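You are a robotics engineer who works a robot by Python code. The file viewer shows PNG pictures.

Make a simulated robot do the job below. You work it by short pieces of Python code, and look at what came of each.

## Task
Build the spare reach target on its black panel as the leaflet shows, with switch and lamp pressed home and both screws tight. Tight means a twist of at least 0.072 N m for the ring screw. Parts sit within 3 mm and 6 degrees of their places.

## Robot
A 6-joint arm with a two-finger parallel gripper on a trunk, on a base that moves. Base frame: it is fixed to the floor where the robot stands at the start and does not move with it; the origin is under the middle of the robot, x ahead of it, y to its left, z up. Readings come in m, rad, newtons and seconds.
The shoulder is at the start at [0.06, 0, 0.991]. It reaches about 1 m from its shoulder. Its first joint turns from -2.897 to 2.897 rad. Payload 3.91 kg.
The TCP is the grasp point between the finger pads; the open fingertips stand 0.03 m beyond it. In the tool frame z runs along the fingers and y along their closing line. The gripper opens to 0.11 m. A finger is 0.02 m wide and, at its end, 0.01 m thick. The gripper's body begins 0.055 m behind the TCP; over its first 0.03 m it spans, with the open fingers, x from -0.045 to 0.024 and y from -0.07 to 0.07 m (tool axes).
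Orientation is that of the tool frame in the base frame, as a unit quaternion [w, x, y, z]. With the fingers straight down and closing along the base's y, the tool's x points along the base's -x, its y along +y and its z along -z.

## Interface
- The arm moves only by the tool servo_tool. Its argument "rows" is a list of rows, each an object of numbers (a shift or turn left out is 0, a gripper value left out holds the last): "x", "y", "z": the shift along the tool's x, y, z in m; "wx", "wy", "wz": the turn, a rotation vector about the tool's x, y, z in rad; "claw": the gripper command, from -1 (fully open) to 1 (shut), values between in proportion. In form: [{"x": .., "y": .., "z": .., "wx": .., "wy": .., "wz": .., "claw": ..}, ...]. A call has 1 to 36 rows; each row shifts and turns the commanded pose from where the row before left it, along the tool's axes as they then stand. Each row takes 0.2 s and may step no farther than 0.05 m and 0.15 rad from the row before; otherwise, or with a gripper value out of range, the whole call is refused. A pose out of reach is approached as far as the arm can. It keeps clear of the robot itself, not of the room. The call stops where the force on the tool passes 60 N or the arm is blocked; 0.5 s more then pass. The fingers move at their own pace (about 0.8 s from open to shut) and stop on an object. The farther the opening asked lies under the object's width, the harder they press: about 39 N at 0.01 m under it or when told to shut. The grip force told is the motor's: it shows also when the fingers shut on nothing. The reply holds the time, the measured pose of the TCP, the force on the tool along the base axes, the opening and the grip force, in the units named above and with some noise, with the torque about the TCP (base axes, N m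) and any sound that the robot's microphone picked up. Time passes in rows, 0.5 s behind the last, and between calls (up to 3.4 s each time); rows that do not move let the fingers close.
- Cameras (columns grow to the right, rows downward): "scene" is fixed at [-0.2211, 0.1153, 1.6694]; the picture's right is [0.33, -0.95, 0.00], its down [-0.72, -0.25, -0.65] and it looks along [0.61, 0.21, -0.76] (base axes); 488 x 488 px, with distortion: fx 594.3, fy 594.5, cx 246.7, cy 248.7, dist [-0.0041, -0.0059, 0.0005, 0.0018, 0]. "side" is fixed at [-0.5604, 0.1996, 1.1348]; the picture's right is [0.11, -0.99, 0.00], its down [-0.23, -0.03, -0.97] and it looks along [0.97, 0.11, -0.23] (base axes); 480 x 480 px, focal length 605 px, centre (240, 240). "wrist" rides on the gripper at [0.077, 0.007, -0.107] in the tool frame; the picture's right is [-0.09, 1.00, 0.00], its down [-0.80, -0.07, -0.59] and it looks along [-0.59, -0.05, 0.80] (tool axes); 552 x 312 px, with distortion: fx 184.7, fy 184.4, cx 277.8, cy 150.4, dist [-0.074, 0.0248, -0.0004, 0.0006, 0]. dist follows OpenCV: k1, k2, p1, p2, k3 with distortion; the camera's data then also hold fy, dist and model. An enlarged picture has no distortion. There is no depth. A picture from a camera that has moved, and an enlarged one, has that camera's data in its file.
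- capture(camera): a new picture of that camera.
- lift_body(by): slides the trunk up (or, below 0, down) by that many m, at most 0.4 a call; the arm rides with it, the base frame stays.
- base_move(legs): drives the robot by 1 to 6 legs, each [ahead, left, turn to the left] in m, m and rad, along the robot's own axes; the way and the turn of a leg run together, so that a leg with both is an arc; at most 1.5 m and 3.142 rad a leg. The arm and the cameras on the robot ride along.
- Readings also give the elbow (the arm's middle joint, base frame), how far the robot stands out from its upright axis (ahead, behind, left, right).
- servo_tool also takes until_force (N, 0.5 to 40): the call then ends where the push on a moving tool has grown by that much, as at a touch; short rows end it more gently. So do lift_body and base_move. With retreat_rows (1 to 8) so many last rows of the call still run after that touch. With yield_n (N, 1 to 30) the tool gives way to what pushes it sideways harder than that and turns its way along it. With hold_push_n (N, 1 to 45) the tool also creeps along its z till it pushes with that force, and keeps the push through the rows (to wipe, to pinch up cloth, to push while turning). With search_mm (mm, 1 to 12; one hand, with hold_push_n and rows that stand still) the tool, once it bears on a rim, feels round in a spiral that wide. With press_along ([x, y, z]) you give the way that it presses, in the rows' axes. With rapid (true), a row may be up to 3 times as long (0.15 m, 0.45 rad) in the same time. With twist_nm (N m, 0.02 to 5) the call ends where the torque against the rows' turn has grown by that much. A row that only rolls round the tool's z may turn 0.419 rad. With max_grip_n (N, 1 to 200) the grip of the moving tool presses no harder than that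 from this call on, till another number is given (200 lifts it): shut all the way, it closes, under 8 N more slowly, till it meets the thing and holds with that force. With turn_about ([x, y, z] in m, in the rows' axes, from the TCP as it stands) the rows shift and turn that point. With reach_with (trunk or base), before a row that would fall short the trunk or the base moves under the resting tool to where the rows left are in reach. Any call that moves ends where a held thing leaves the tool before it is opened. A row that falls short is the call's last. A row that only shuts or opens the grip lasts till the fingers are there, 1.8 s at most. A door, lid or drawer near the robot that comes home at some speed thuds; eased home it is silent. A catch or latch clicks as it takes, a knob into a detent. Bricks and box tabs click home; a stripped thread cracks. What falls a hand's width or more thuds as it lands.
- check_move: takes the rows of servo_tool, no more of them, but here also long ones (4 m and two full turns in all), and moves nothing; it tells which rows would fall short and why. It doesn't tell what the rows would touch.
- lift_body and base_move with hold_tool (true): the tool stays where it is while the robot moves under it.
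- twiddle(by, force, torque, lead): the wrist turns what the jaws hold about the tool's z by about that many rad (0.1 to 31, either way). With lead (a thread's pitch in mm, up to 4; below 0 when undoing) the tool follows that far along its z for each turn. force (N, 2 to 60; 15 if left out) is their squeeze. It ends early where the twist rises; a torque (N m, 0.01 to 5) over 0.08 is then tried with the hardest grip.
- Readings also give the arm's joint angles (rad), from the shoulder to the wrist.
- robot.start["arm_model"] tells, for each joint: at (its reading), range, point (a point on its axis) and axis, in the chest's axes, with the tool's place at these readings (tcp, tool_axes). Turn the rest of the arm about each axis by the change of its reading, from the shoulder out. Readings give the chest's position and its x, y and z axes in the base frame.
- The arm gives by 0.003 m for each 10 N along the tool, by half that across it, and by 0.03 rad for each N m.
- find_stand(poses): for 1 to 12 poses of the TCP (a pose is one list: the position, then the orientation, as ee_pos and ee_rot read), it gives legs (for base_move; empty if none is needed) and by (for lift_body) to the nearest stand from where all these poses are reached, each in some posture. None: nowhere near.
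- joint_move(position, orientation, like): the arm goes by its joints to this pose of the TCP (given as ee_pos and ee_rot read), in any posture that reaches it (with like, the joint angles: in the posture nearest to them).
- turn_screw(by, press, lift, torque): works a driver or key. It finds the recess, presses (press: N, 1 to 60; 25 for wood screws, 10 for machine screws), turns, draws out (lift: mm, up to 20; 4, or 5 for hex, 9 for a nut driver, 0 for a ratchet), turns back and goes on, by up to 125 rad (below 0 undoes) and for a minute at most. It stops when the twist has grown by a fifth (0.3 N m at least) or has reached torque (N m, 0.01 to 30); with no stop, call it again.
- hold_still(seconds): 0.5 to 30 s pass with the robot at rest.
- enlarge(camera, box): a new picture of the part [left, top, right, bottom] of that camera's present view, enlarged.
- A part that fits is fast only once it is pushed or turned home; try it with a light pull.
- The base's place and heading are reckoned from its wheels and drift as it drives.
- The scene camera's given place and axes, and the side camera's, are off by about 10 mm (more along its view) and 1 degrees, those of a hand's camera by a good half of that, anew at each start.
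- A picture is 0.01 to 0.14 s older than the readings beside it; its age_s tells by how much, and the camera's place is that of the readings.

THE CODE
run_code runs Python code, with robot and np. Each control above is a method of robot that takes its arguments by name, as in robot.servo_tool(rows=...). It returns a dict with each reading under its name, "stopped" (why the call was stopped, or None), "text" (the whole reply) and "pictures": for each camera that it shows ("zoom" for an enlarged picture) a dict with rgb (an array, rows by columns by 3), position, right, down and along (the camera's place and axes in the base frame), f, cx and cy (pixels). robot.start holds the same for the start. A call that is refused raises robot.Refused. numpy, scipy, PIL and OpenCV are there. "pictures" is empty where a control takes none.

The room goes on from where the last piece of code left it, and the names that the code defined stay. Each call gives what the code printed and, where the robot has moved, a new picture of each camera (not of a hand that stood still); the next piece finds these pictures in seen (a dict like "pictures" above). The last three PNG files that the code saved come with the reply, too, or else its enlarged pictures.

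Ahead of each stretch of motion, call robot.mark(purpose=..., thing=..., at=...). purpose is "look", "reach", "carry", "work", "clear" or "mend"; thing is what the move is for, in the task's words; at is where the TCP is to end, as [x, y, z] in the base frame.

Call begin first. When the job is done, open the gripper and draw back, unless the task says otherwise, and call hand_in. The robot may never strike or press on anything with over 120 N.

Request:
begin()

```text
The code runs in /workdir/runs/start0.
t: 0.0
ee_pos: [0.5094, -0.0119, 1.0161]
ee_rot: [0.0, 0.0, 1.0, 0.0]
ft_force: [-0.1, 1.0, 0.7]
ft_torque: [-0.05, -0.01, -0.03]
opening: 0.1098
grasp_force: 0.2
joint angles: [-0.119, 0.419, 0.0, 1.541, 0.0, 1.182, 0.119]
elbow: [0.1887, 0.0162, 1.4051]
trunk travel left (down, up): [-0.406, 0.134]
robot x, y, heading: [0.0007, 0.0015, 0.001]
stands out: [0.554, 0.28, 0.28, 0.28]
chest position: [0.0008, -0.0007, 0.9902]
chest axes: [[1.0, 0.0, -0.0009], [0.0, 1.0, -0.0001], [0.0009, 0.0001, 1.0]]
at 0 s; pictures: scene, wrist, side
```

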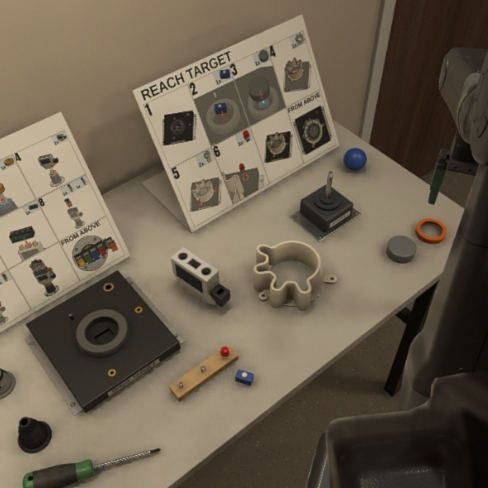

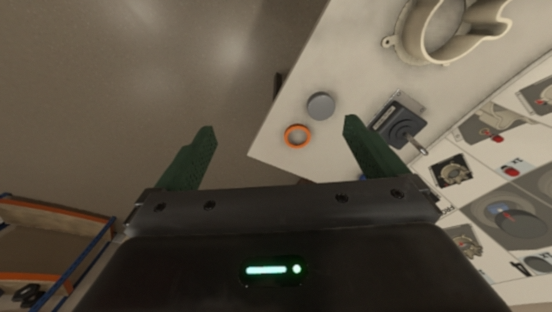

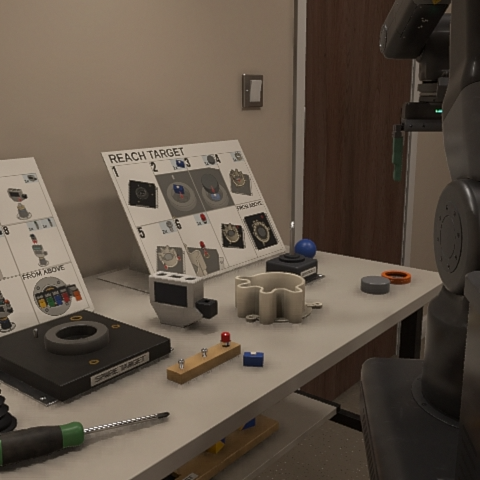

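```python
print(robot.start.keys())
print(robot.start['arm_model'])
from PIL import Image
def save(p,name):
    Image.fromarray(np.asarray(p['rgb']).astype('uint8')).save(name)
r=robot.enlarge(camera='scene',box=[130,10,350,230]); print(r['text']); save(r['pictures']['zoom'],'a.png')
print({k:v for k,v in r['pictures']['zoom'].items() if k!='rgb'}, r['pictures']['zoom']['rgb'].shape)
r=robot.enlarge(camera='side',box=[100,120,300,320]); save(r['pictures']['zoom'],'b.png')
```

```text
dict_keys(['stopped', 'text', 't', 'ee_pos', 'ee_rot', 'ft_force', 'ft_torque', 'opening', 'grasp_force', 'joint angles', 'elbow', 'trunk travel left (down, up)', 'robot x, y, heading', 'stands out', 'chest position', 'chest axes', 'pictures', 'arm_model'])
{'at': [-0.11798, 0.41836, 0.0, 1.54095, 0.0, 1.18229, 0.11798], 'range': [[-2.86234, 2.86234], [-1.46608, 2.05949], [0.0, 0.0], [0.03491, 2.6529], [-2.86234, 2.86234], [-2.00713, 2.00713], [-3.00197, 3.00197]], 'point': [[0.0593, -0.0001, -0.1798], [0.0591, -0.0001, 0.0002], [0.1111, 0.0061, 0.1181], [0.1869, 0.0151, 0.4135], [0.274, 0.0254, 0.3237], [0.5068, -0.0126, 0.2311], [0.5068, -0.0125, 0.1611]], 'axis': [[0.0009, 0.0001, -1.0], [-0.1178, 0.993, 0.0], [0.0, 0.0, 0.0], [-0.1178, 0.993, 0.0], [0.9194, 0.109, -0.378], [-0.1178, 0.993, -0.0001], [0.0009, 0.0001, -1.0]], 'slides': [False, False, False, False, False, False, False], 'tcp': [0.507, -0.0125, 0.0261], 'tool_axes': [[-1.0, 0.0, -0.0009], [0.0, 1.0, 0.0001], [0.0009, 0.0001, -1.0]]}
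2.21 times; it has an f, cx and cy of its own
{'position': array([-0.2211,  0.1153,  1.6694]), 'right': array([ 0.326 , -0.9454,  0.    ]), 'down': array([-0.7191, -0.248 , -0.6491]), 'along': array([ 0.6137,  0.2116, -0.7607]), 'f': 1315.4, 'cx': 259.4, 'cy': 529.3, 'age_s': 0.031} (488, 488, 3)
at 0 s; pictures: a.png, b.png
```

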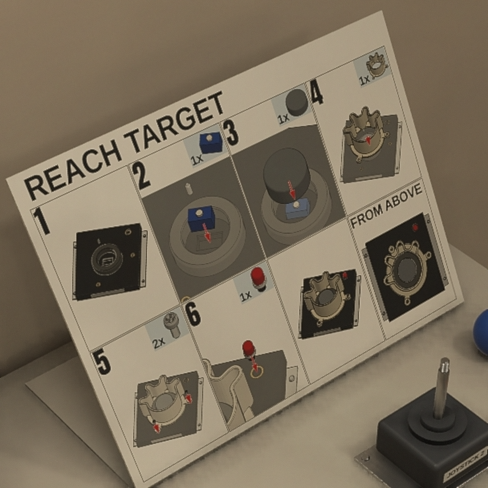

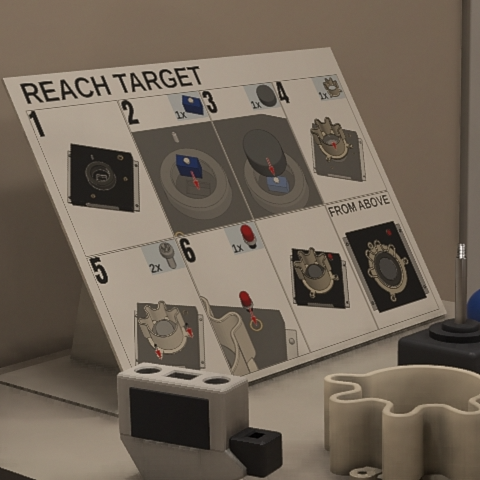

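```python
def zoom(cam,box,name=None,scale=2):
    r=robot.enlarge(camera=cam,box=list(box)); p=r['pictures']['zoom']
    if name:
        im=Image.fromarray(np.asarray(p['rgb']).astype('uint8'))
        im=im.resize((im.width*scale,im.height*scale),Image.LANCZOS); im.save(name)
    return p
z1=zoom('scene',[140,85,220,165],'a.png')
z2=zoom('scene',[185,60,265,140],'b.png')
z3=zoom('scene',[225,45,305,125],'c.png')
```

```text
at 0 s; pictures: a.png, b.png, c.png
```

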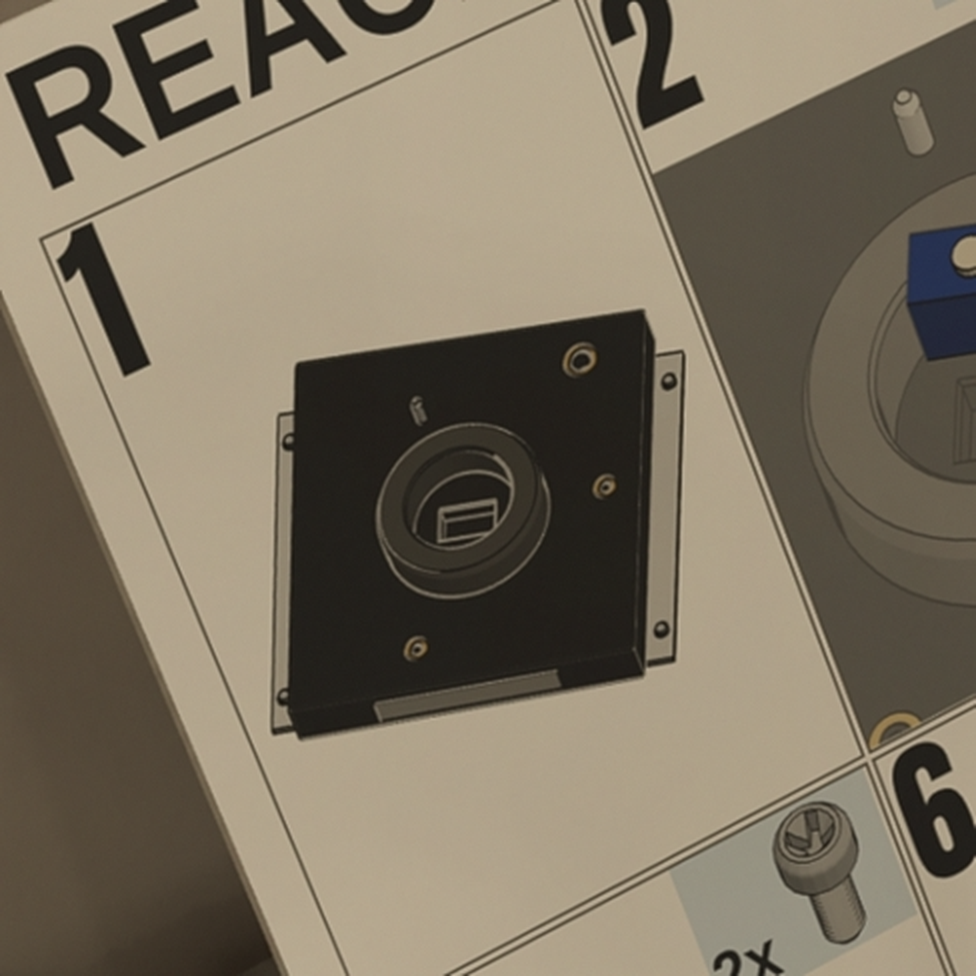

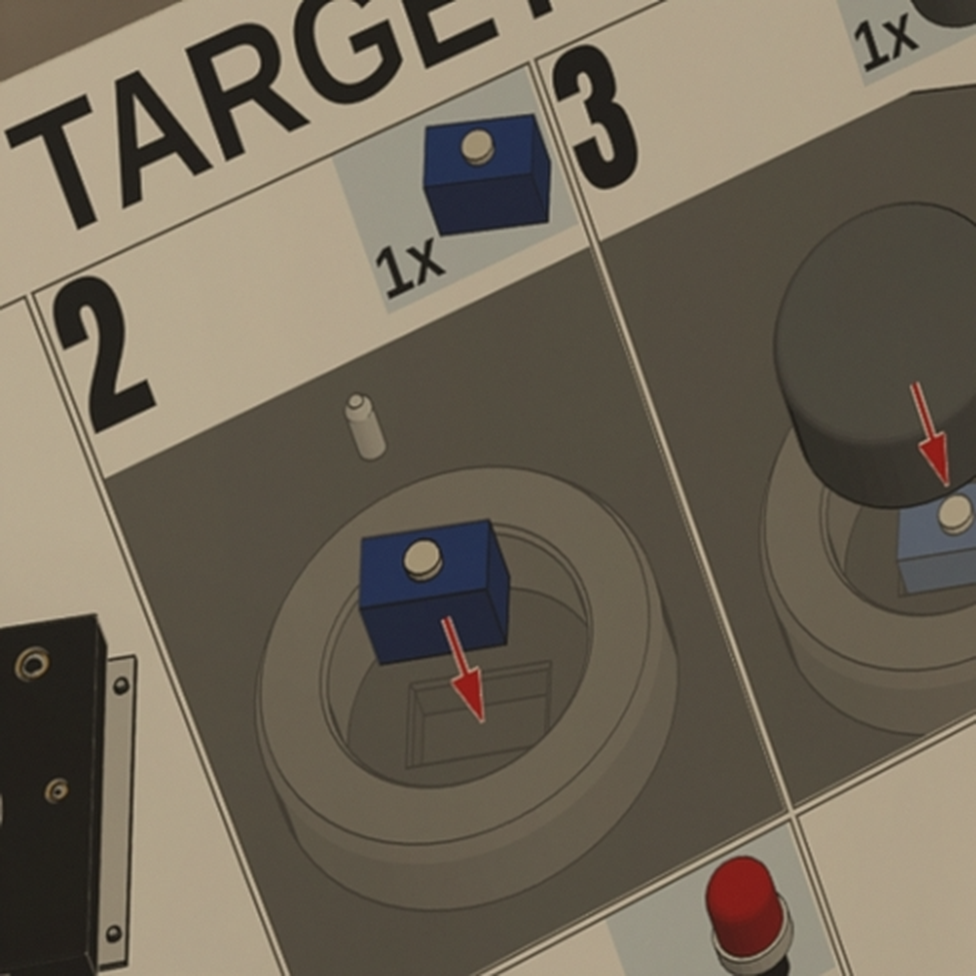

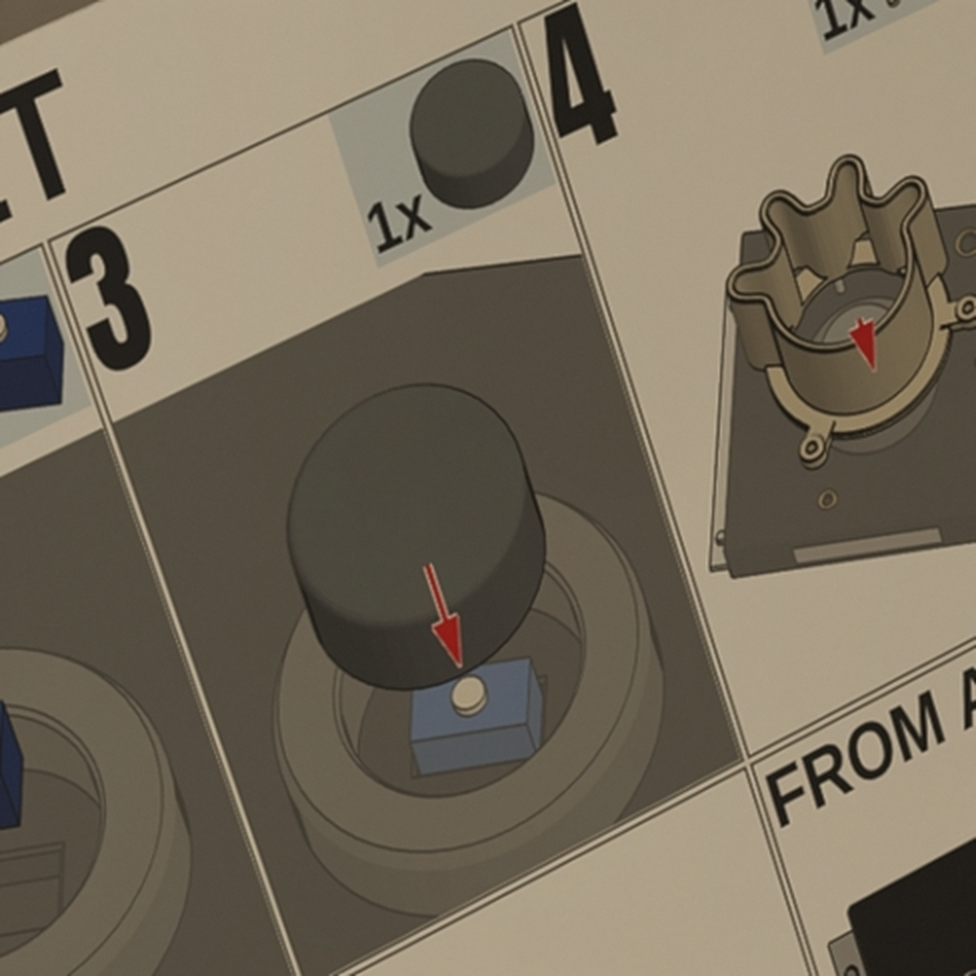

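```python
z1=zoom('scene',[255,22,335,102],'a.png')
z2=zoom('scene',[165,140,245,220],'b.png')
z3=zoom('scene',[255,90,335,170],'c.png')
```

```text
at 0 s; pictures: a.png, b.png, c.png
```

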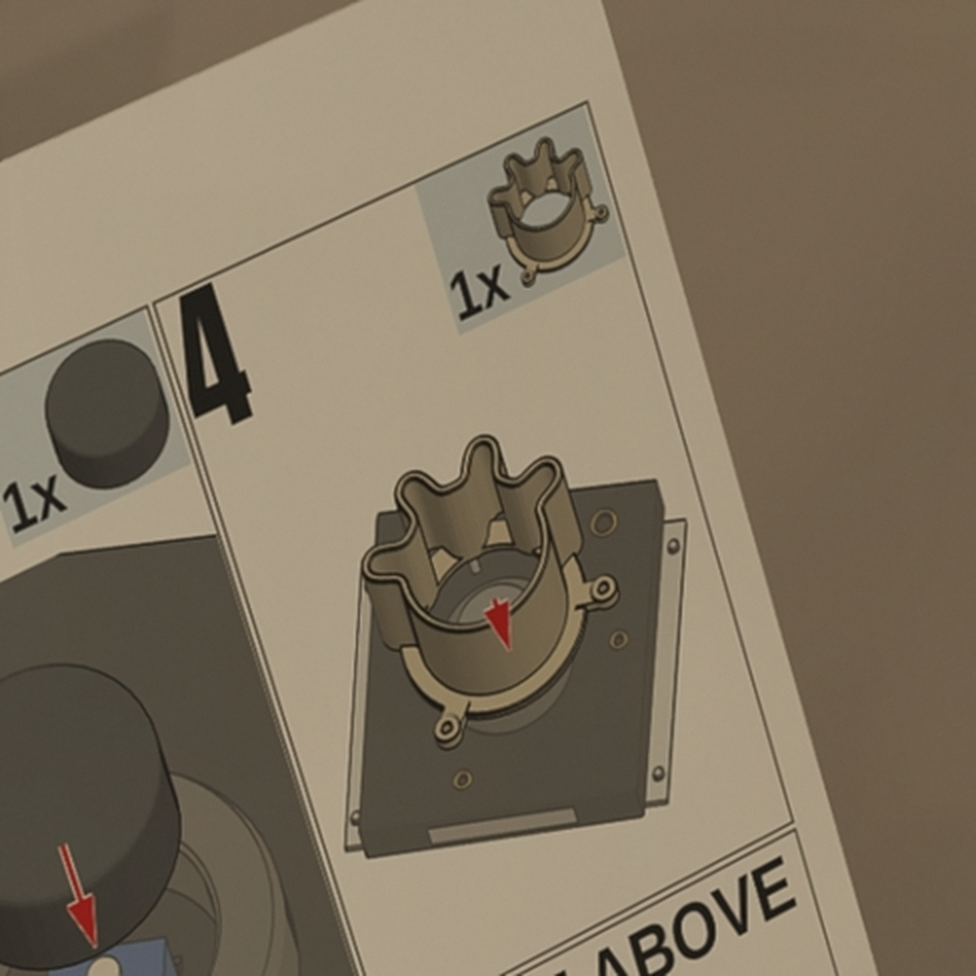

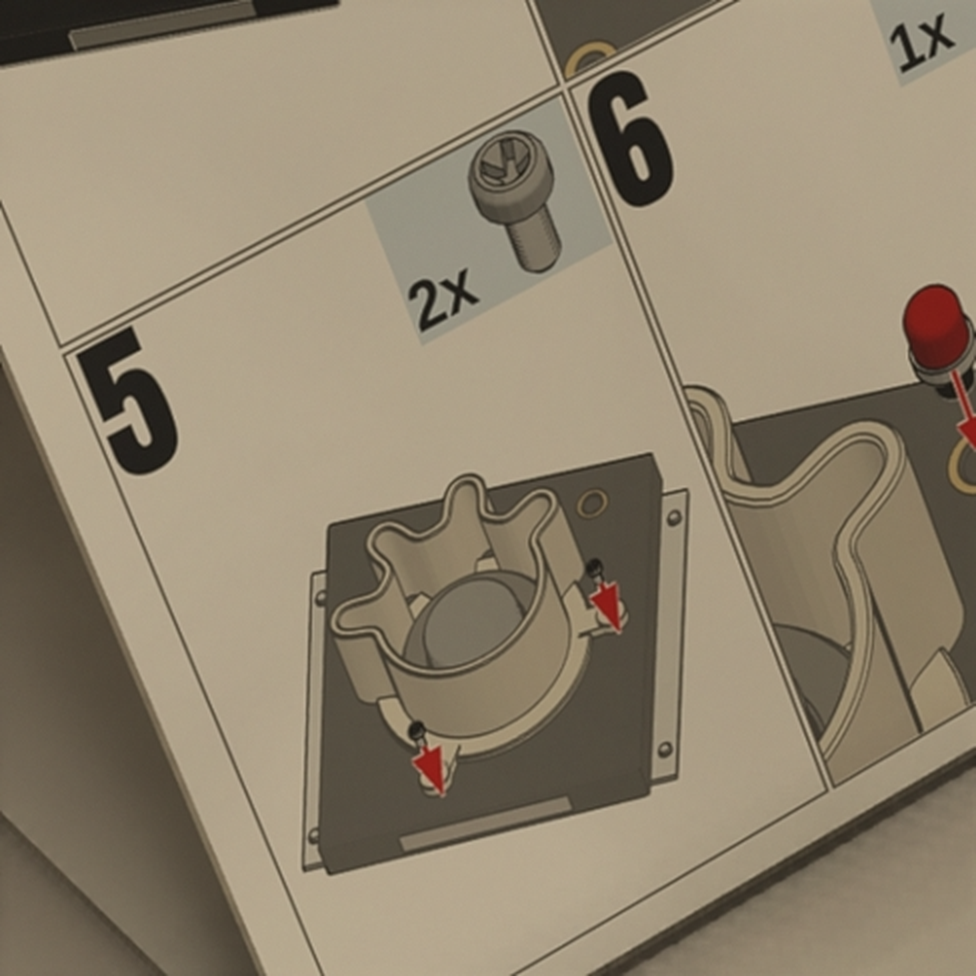

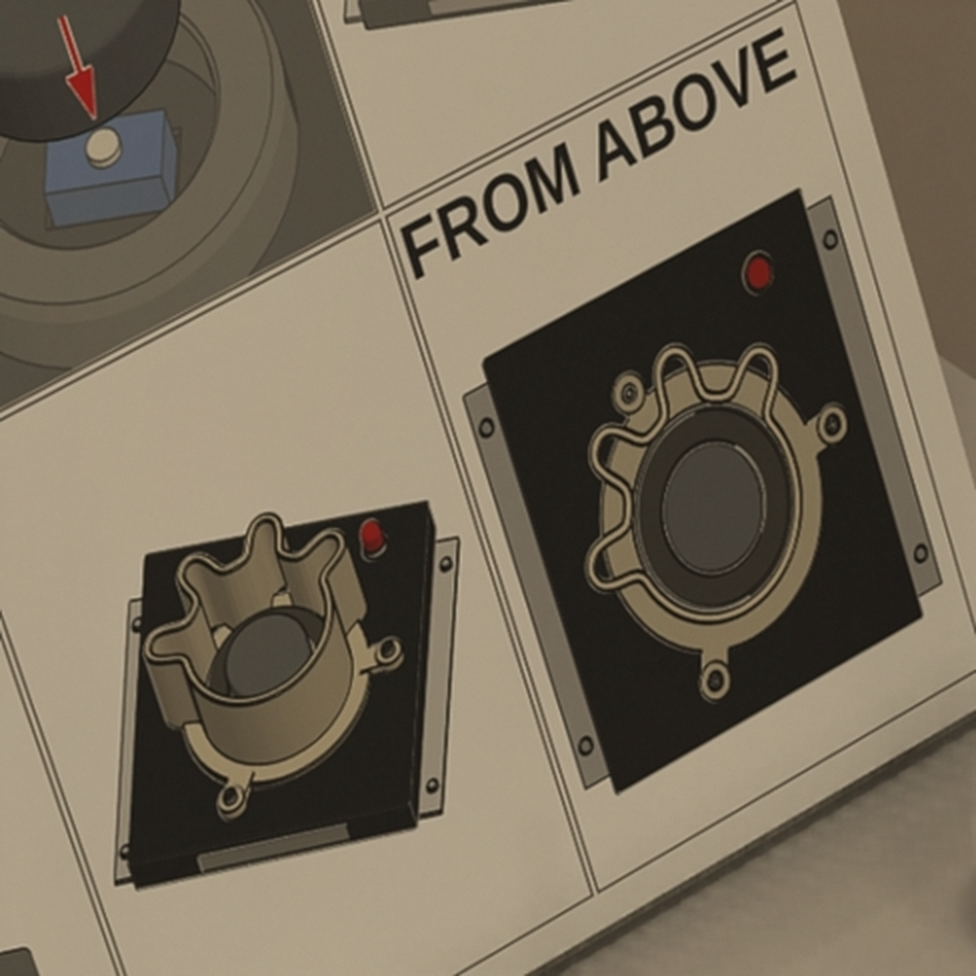

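```python
z1=zoom('scene',[205,125,285,205],'a.png')
zpanel=zoom('scene',[15,255,195,435],'b.png')
zparts=zoom('scene',[160,315,260,415],'c.png')
```

```text
at 0 s; pictures: a.png, b.png, c.png
```

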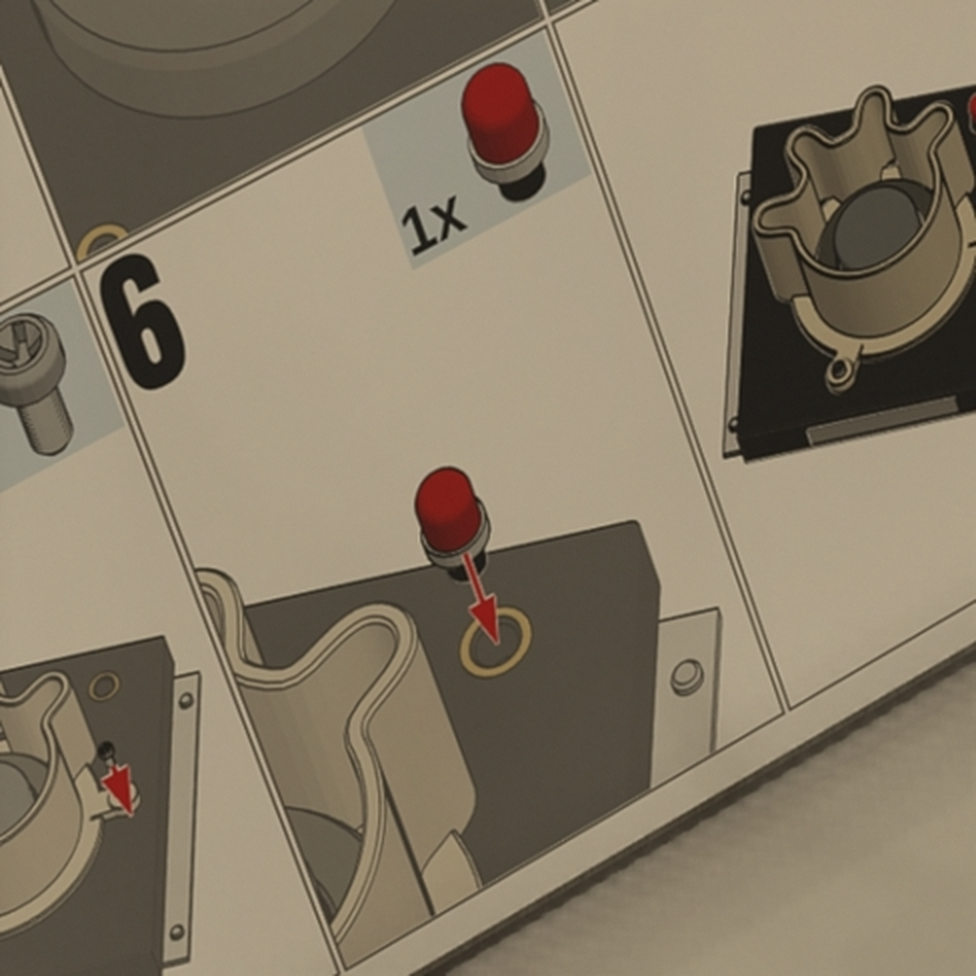

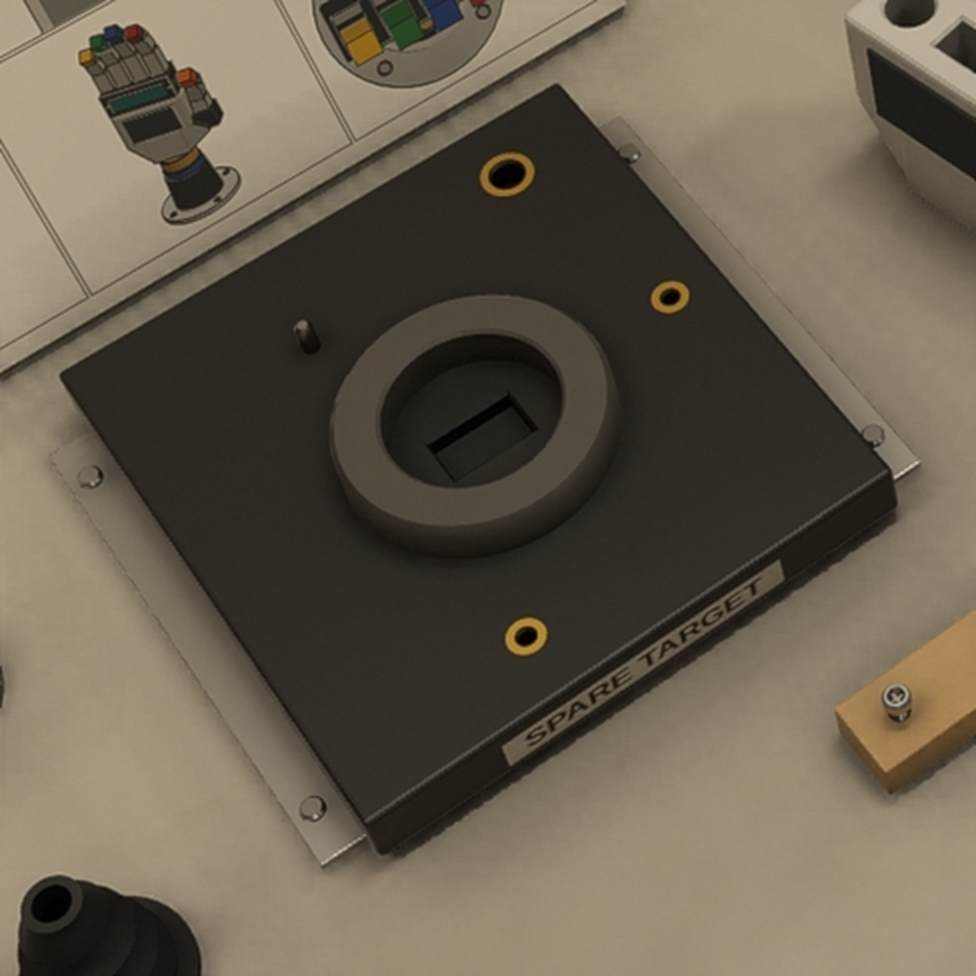

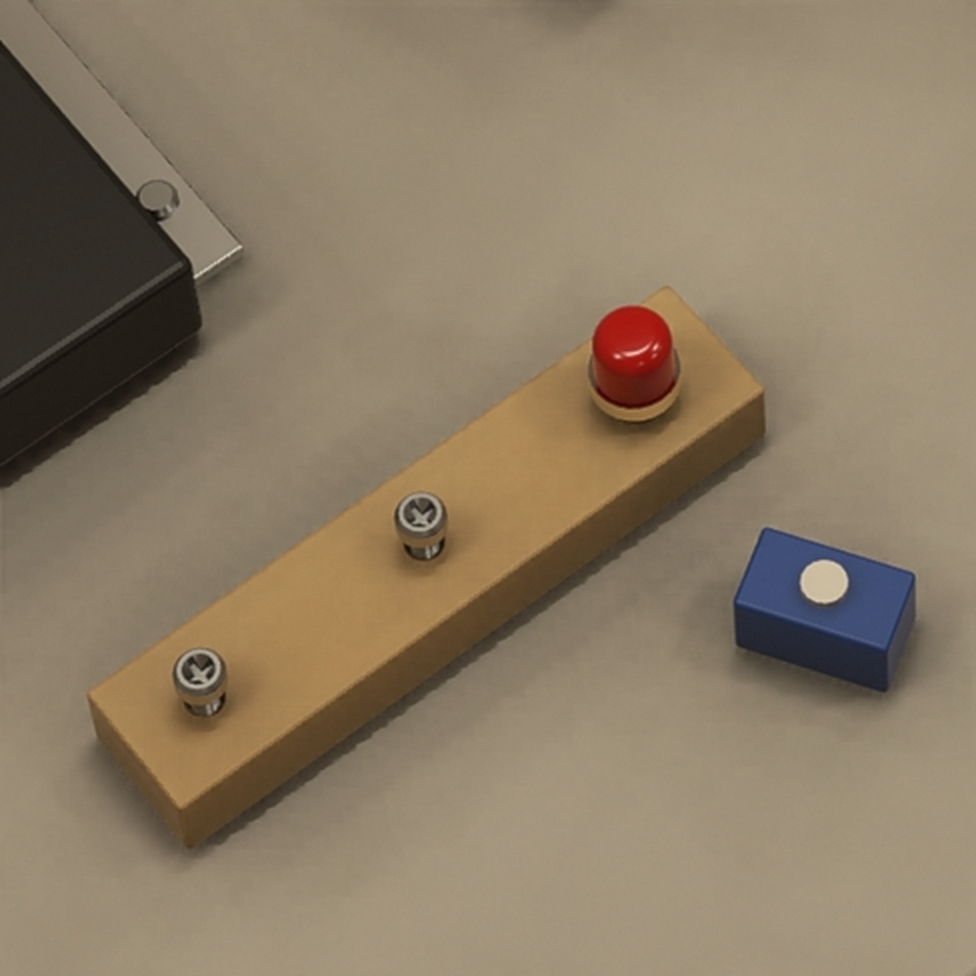

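```python
zring=zoom('scene',[240,225,345,330],'a.png')
zcap=zoom('scene',[370,195,460,285],'b.png')
zdrv=zoom('scene',[0,318,170,488],'c.png')
```

```text
at 0 s; pictures: a.png, b.png, c.png
```

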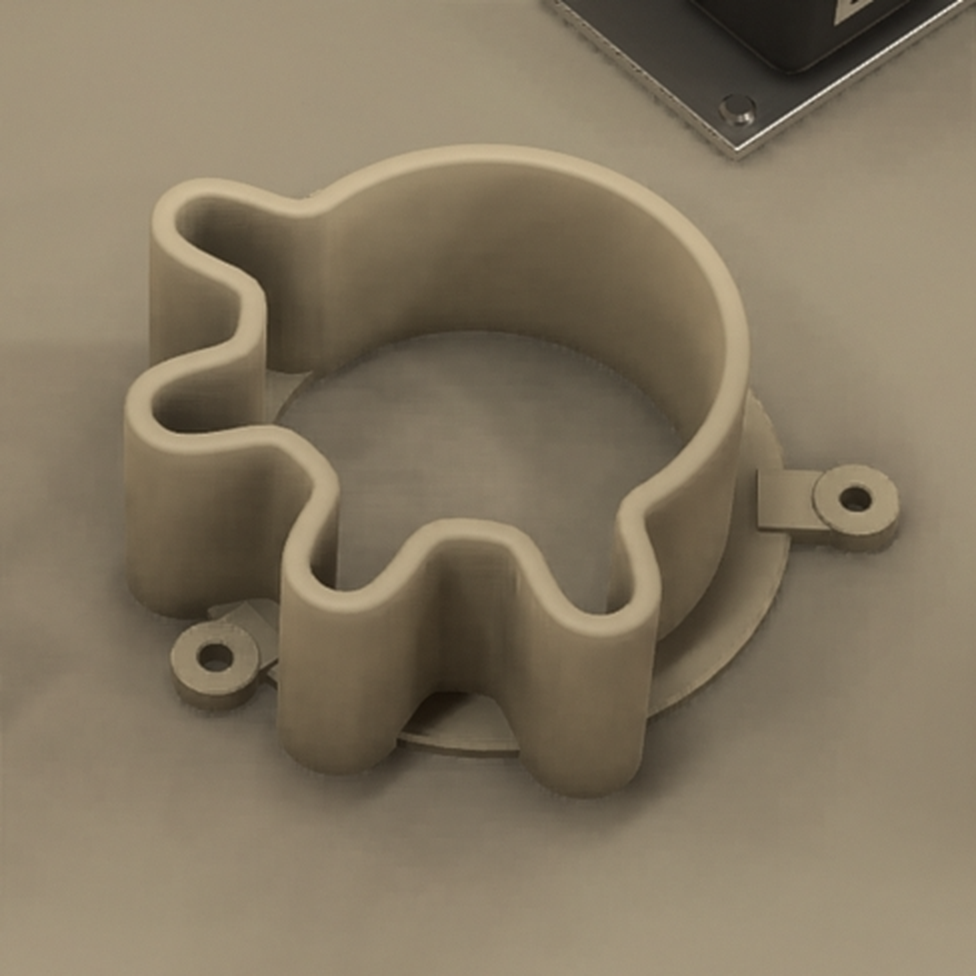

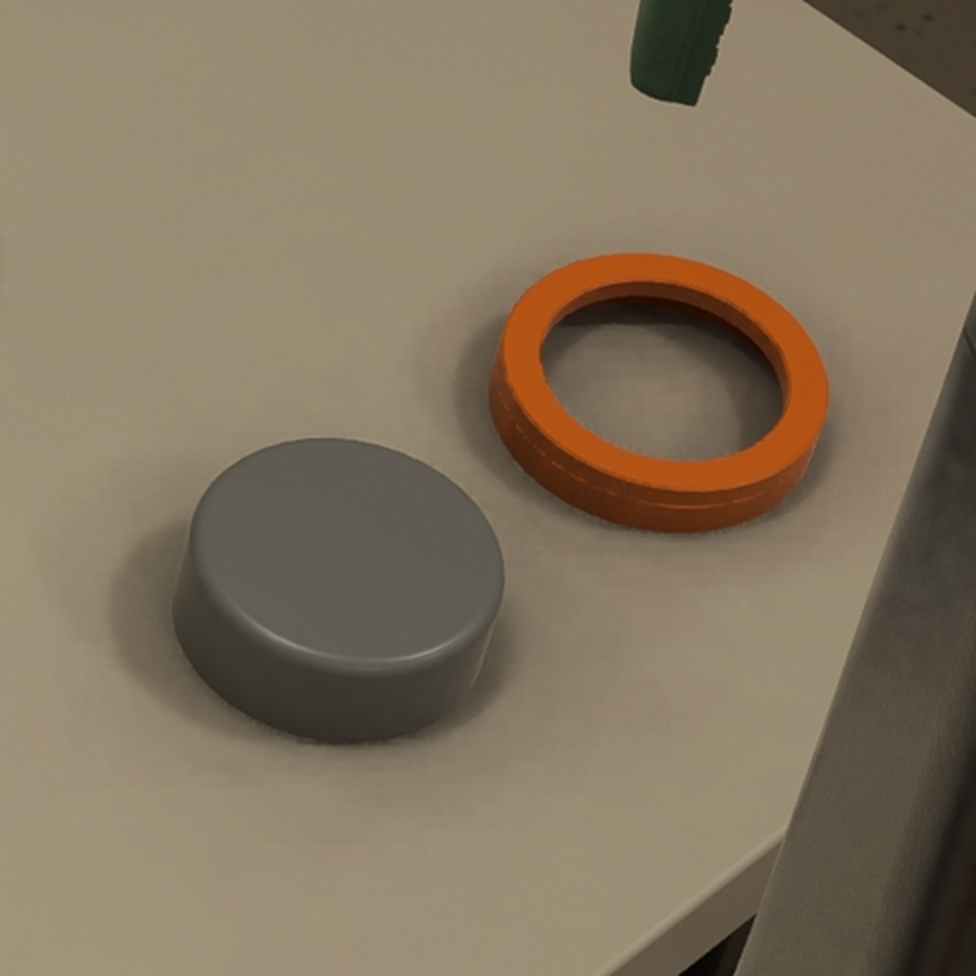

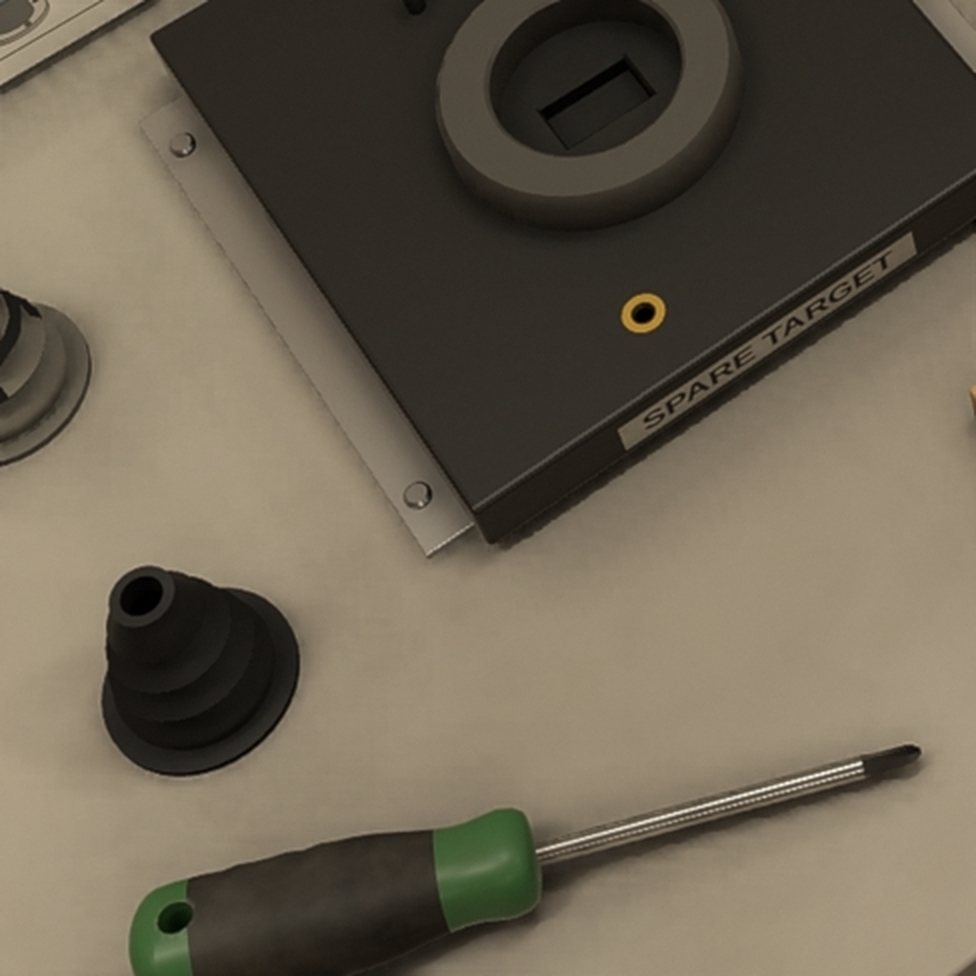

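```python
spanel=zoom('side',[0,260,180,440],'a.png')
sparts=zoom('side',[160,295,270,405],'b.png')
sdrv=zoom('side',[0,300,180,480],'c.png')
```

```text
at 0 s; pictures: a.png, b.png, c.png
```

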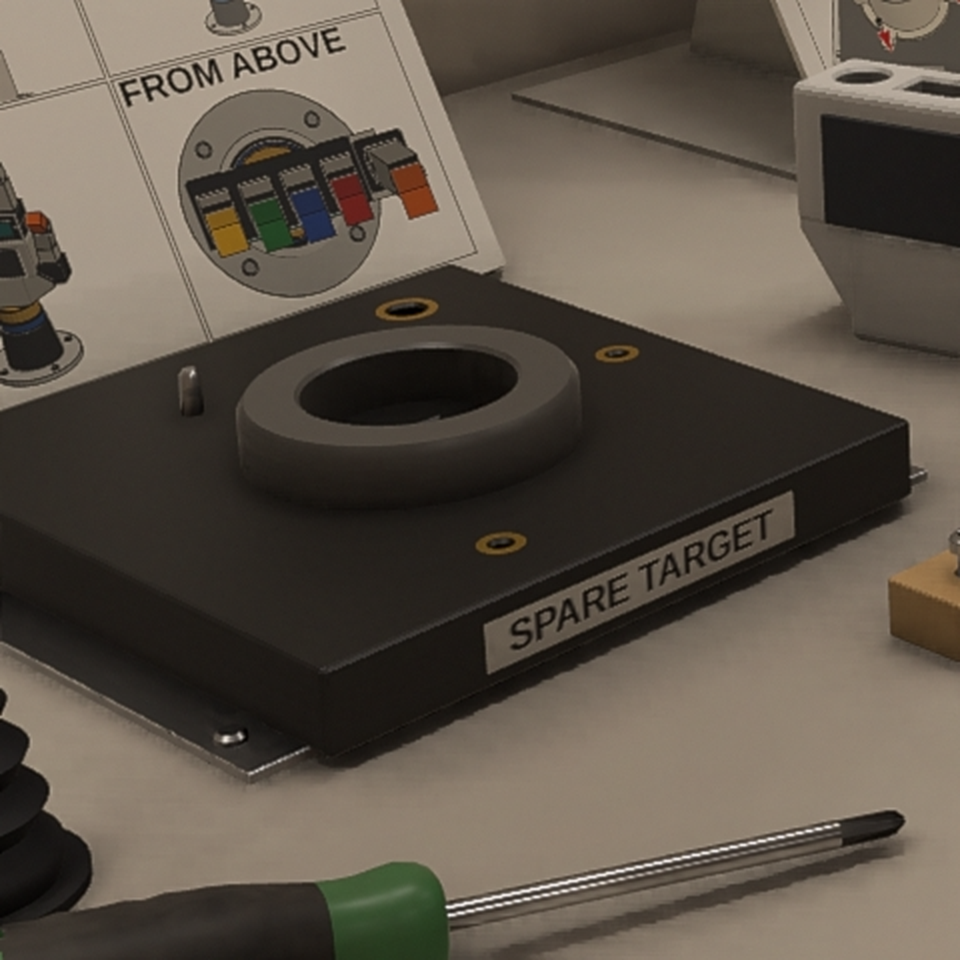

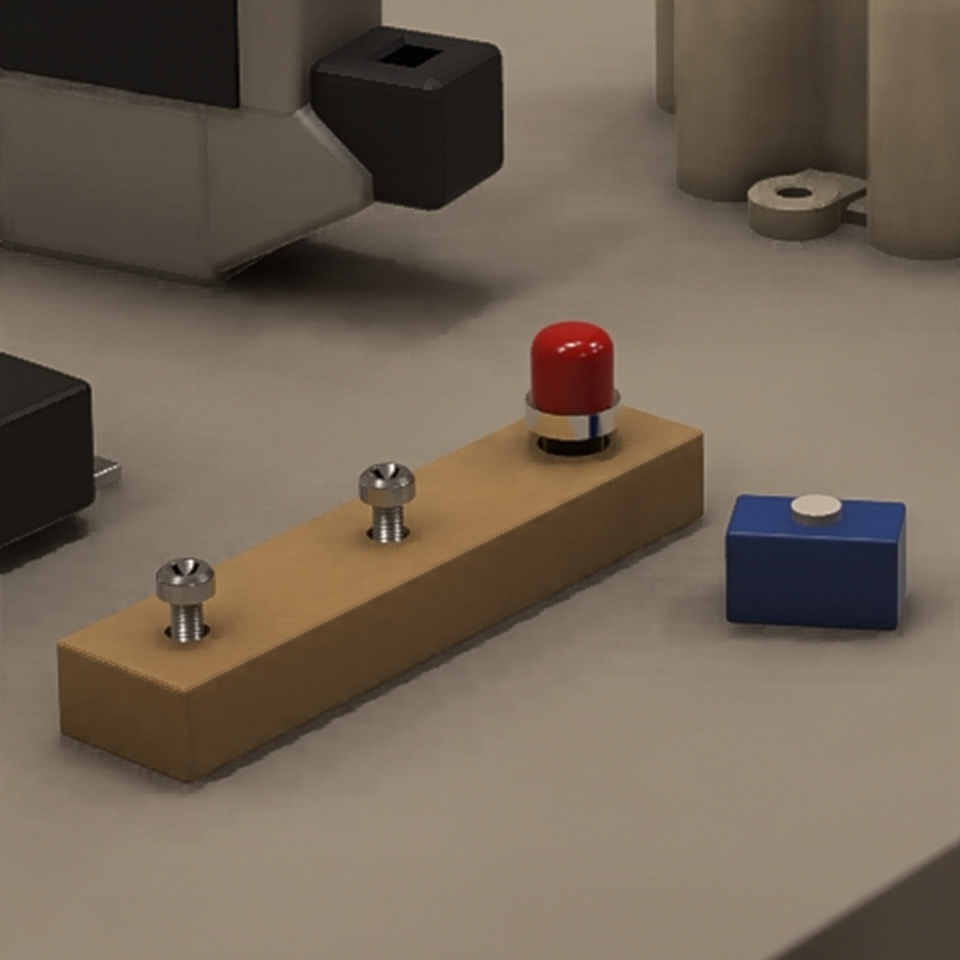

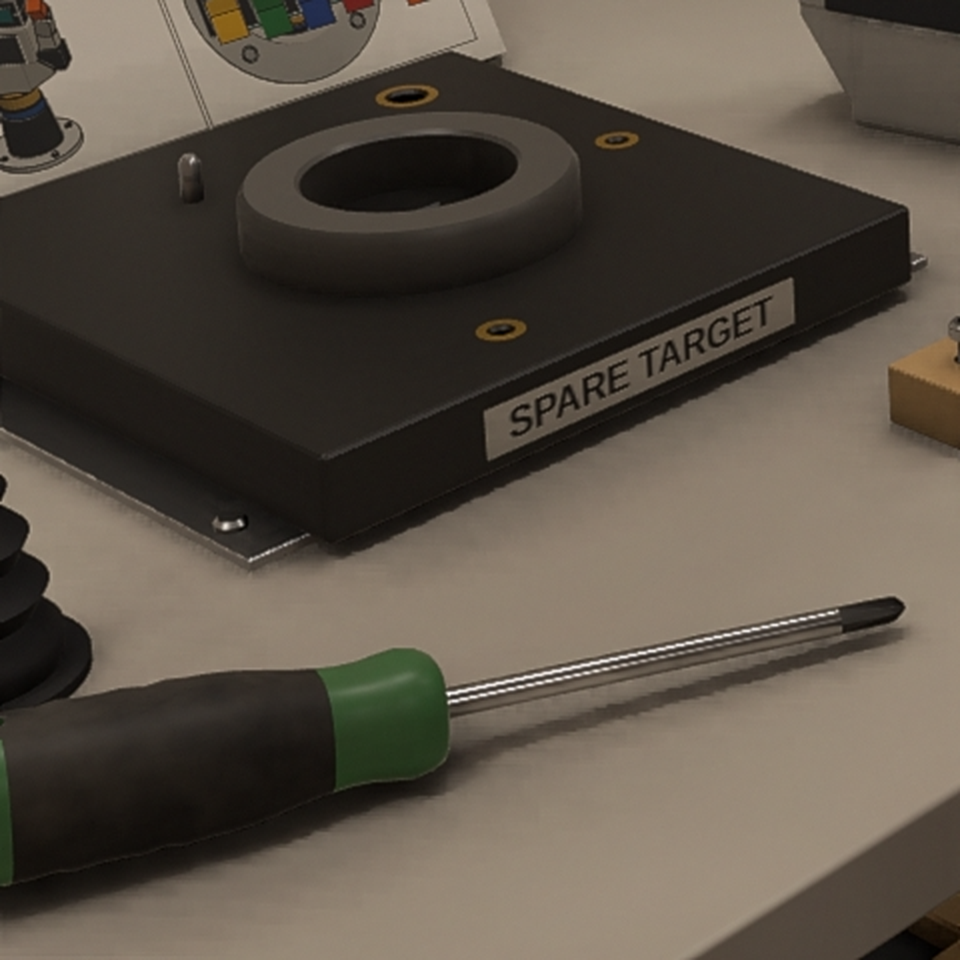

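```python
sring=zoom('side',[225,245,330,350],'a.png')
scap=zoom('side',[345,240,425,320],'b.png')
w0=robot.start['pictures']['wrist']
Image.fromarray(w0['rgb']).resize((1104,624),Image.LANCZOS).save('c.png')
for c in ['scene','side','wrist']:
    print({k:v for k,v in robot.start['pictures'][c].items() if k!='rgb'})
```

```text
{'position': array([-0.2211,  0.1153,  1.6694]), 'right': array([ 0.326 , -0.9454,  0.    ]), 'down': array([-0.7191, -0.248 , -0.6491]), 'along': array([ 0.6137,  0.2116, -0.7607]), 'f': 594.3, 'cx': 246.7, 'cy': 248.7, 'fy': 594.5, 'dist': array([-0.0041, -0.0059,  0.0005,  0.0018,  0.    ]), 'model': 'radial', 'age_s': 0.031}
{'position': array([-0.5604,  0.1996,  1.1348]), 'right': array([ 0.1111, -0.9938,  0.    ]), 'down': array([-0.2294, -0.0257, -0.973 ]), 'along': array([ 0.967 ,  0.1081, -0.2309]), 'f': 605.0, 'cx': 240.0, 'cy': 240.0, 'age_s': 0.039}
{'position': array([ 0.4317, -0.0057,  1.122 ]), 'right': array([ 8.710e-02,  9.962e-01, -2.000e-04]), 'down': array([ 0.8014, -0.07  ,  0.5941]), 'along': array([ 0.5917, -0.0518, -0.8045]), 'f': 184.7, 'cx': 277.8, 'cy': 150.4, 'fy': 184.4, 'dist': array([-0.074 ,  0.0248, -0.0004,  0.0006,  0.    ]), 'model': 'radial', 'age_s': 0.022}
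at 0 s; pictures: a.png, b.png, c.png
```

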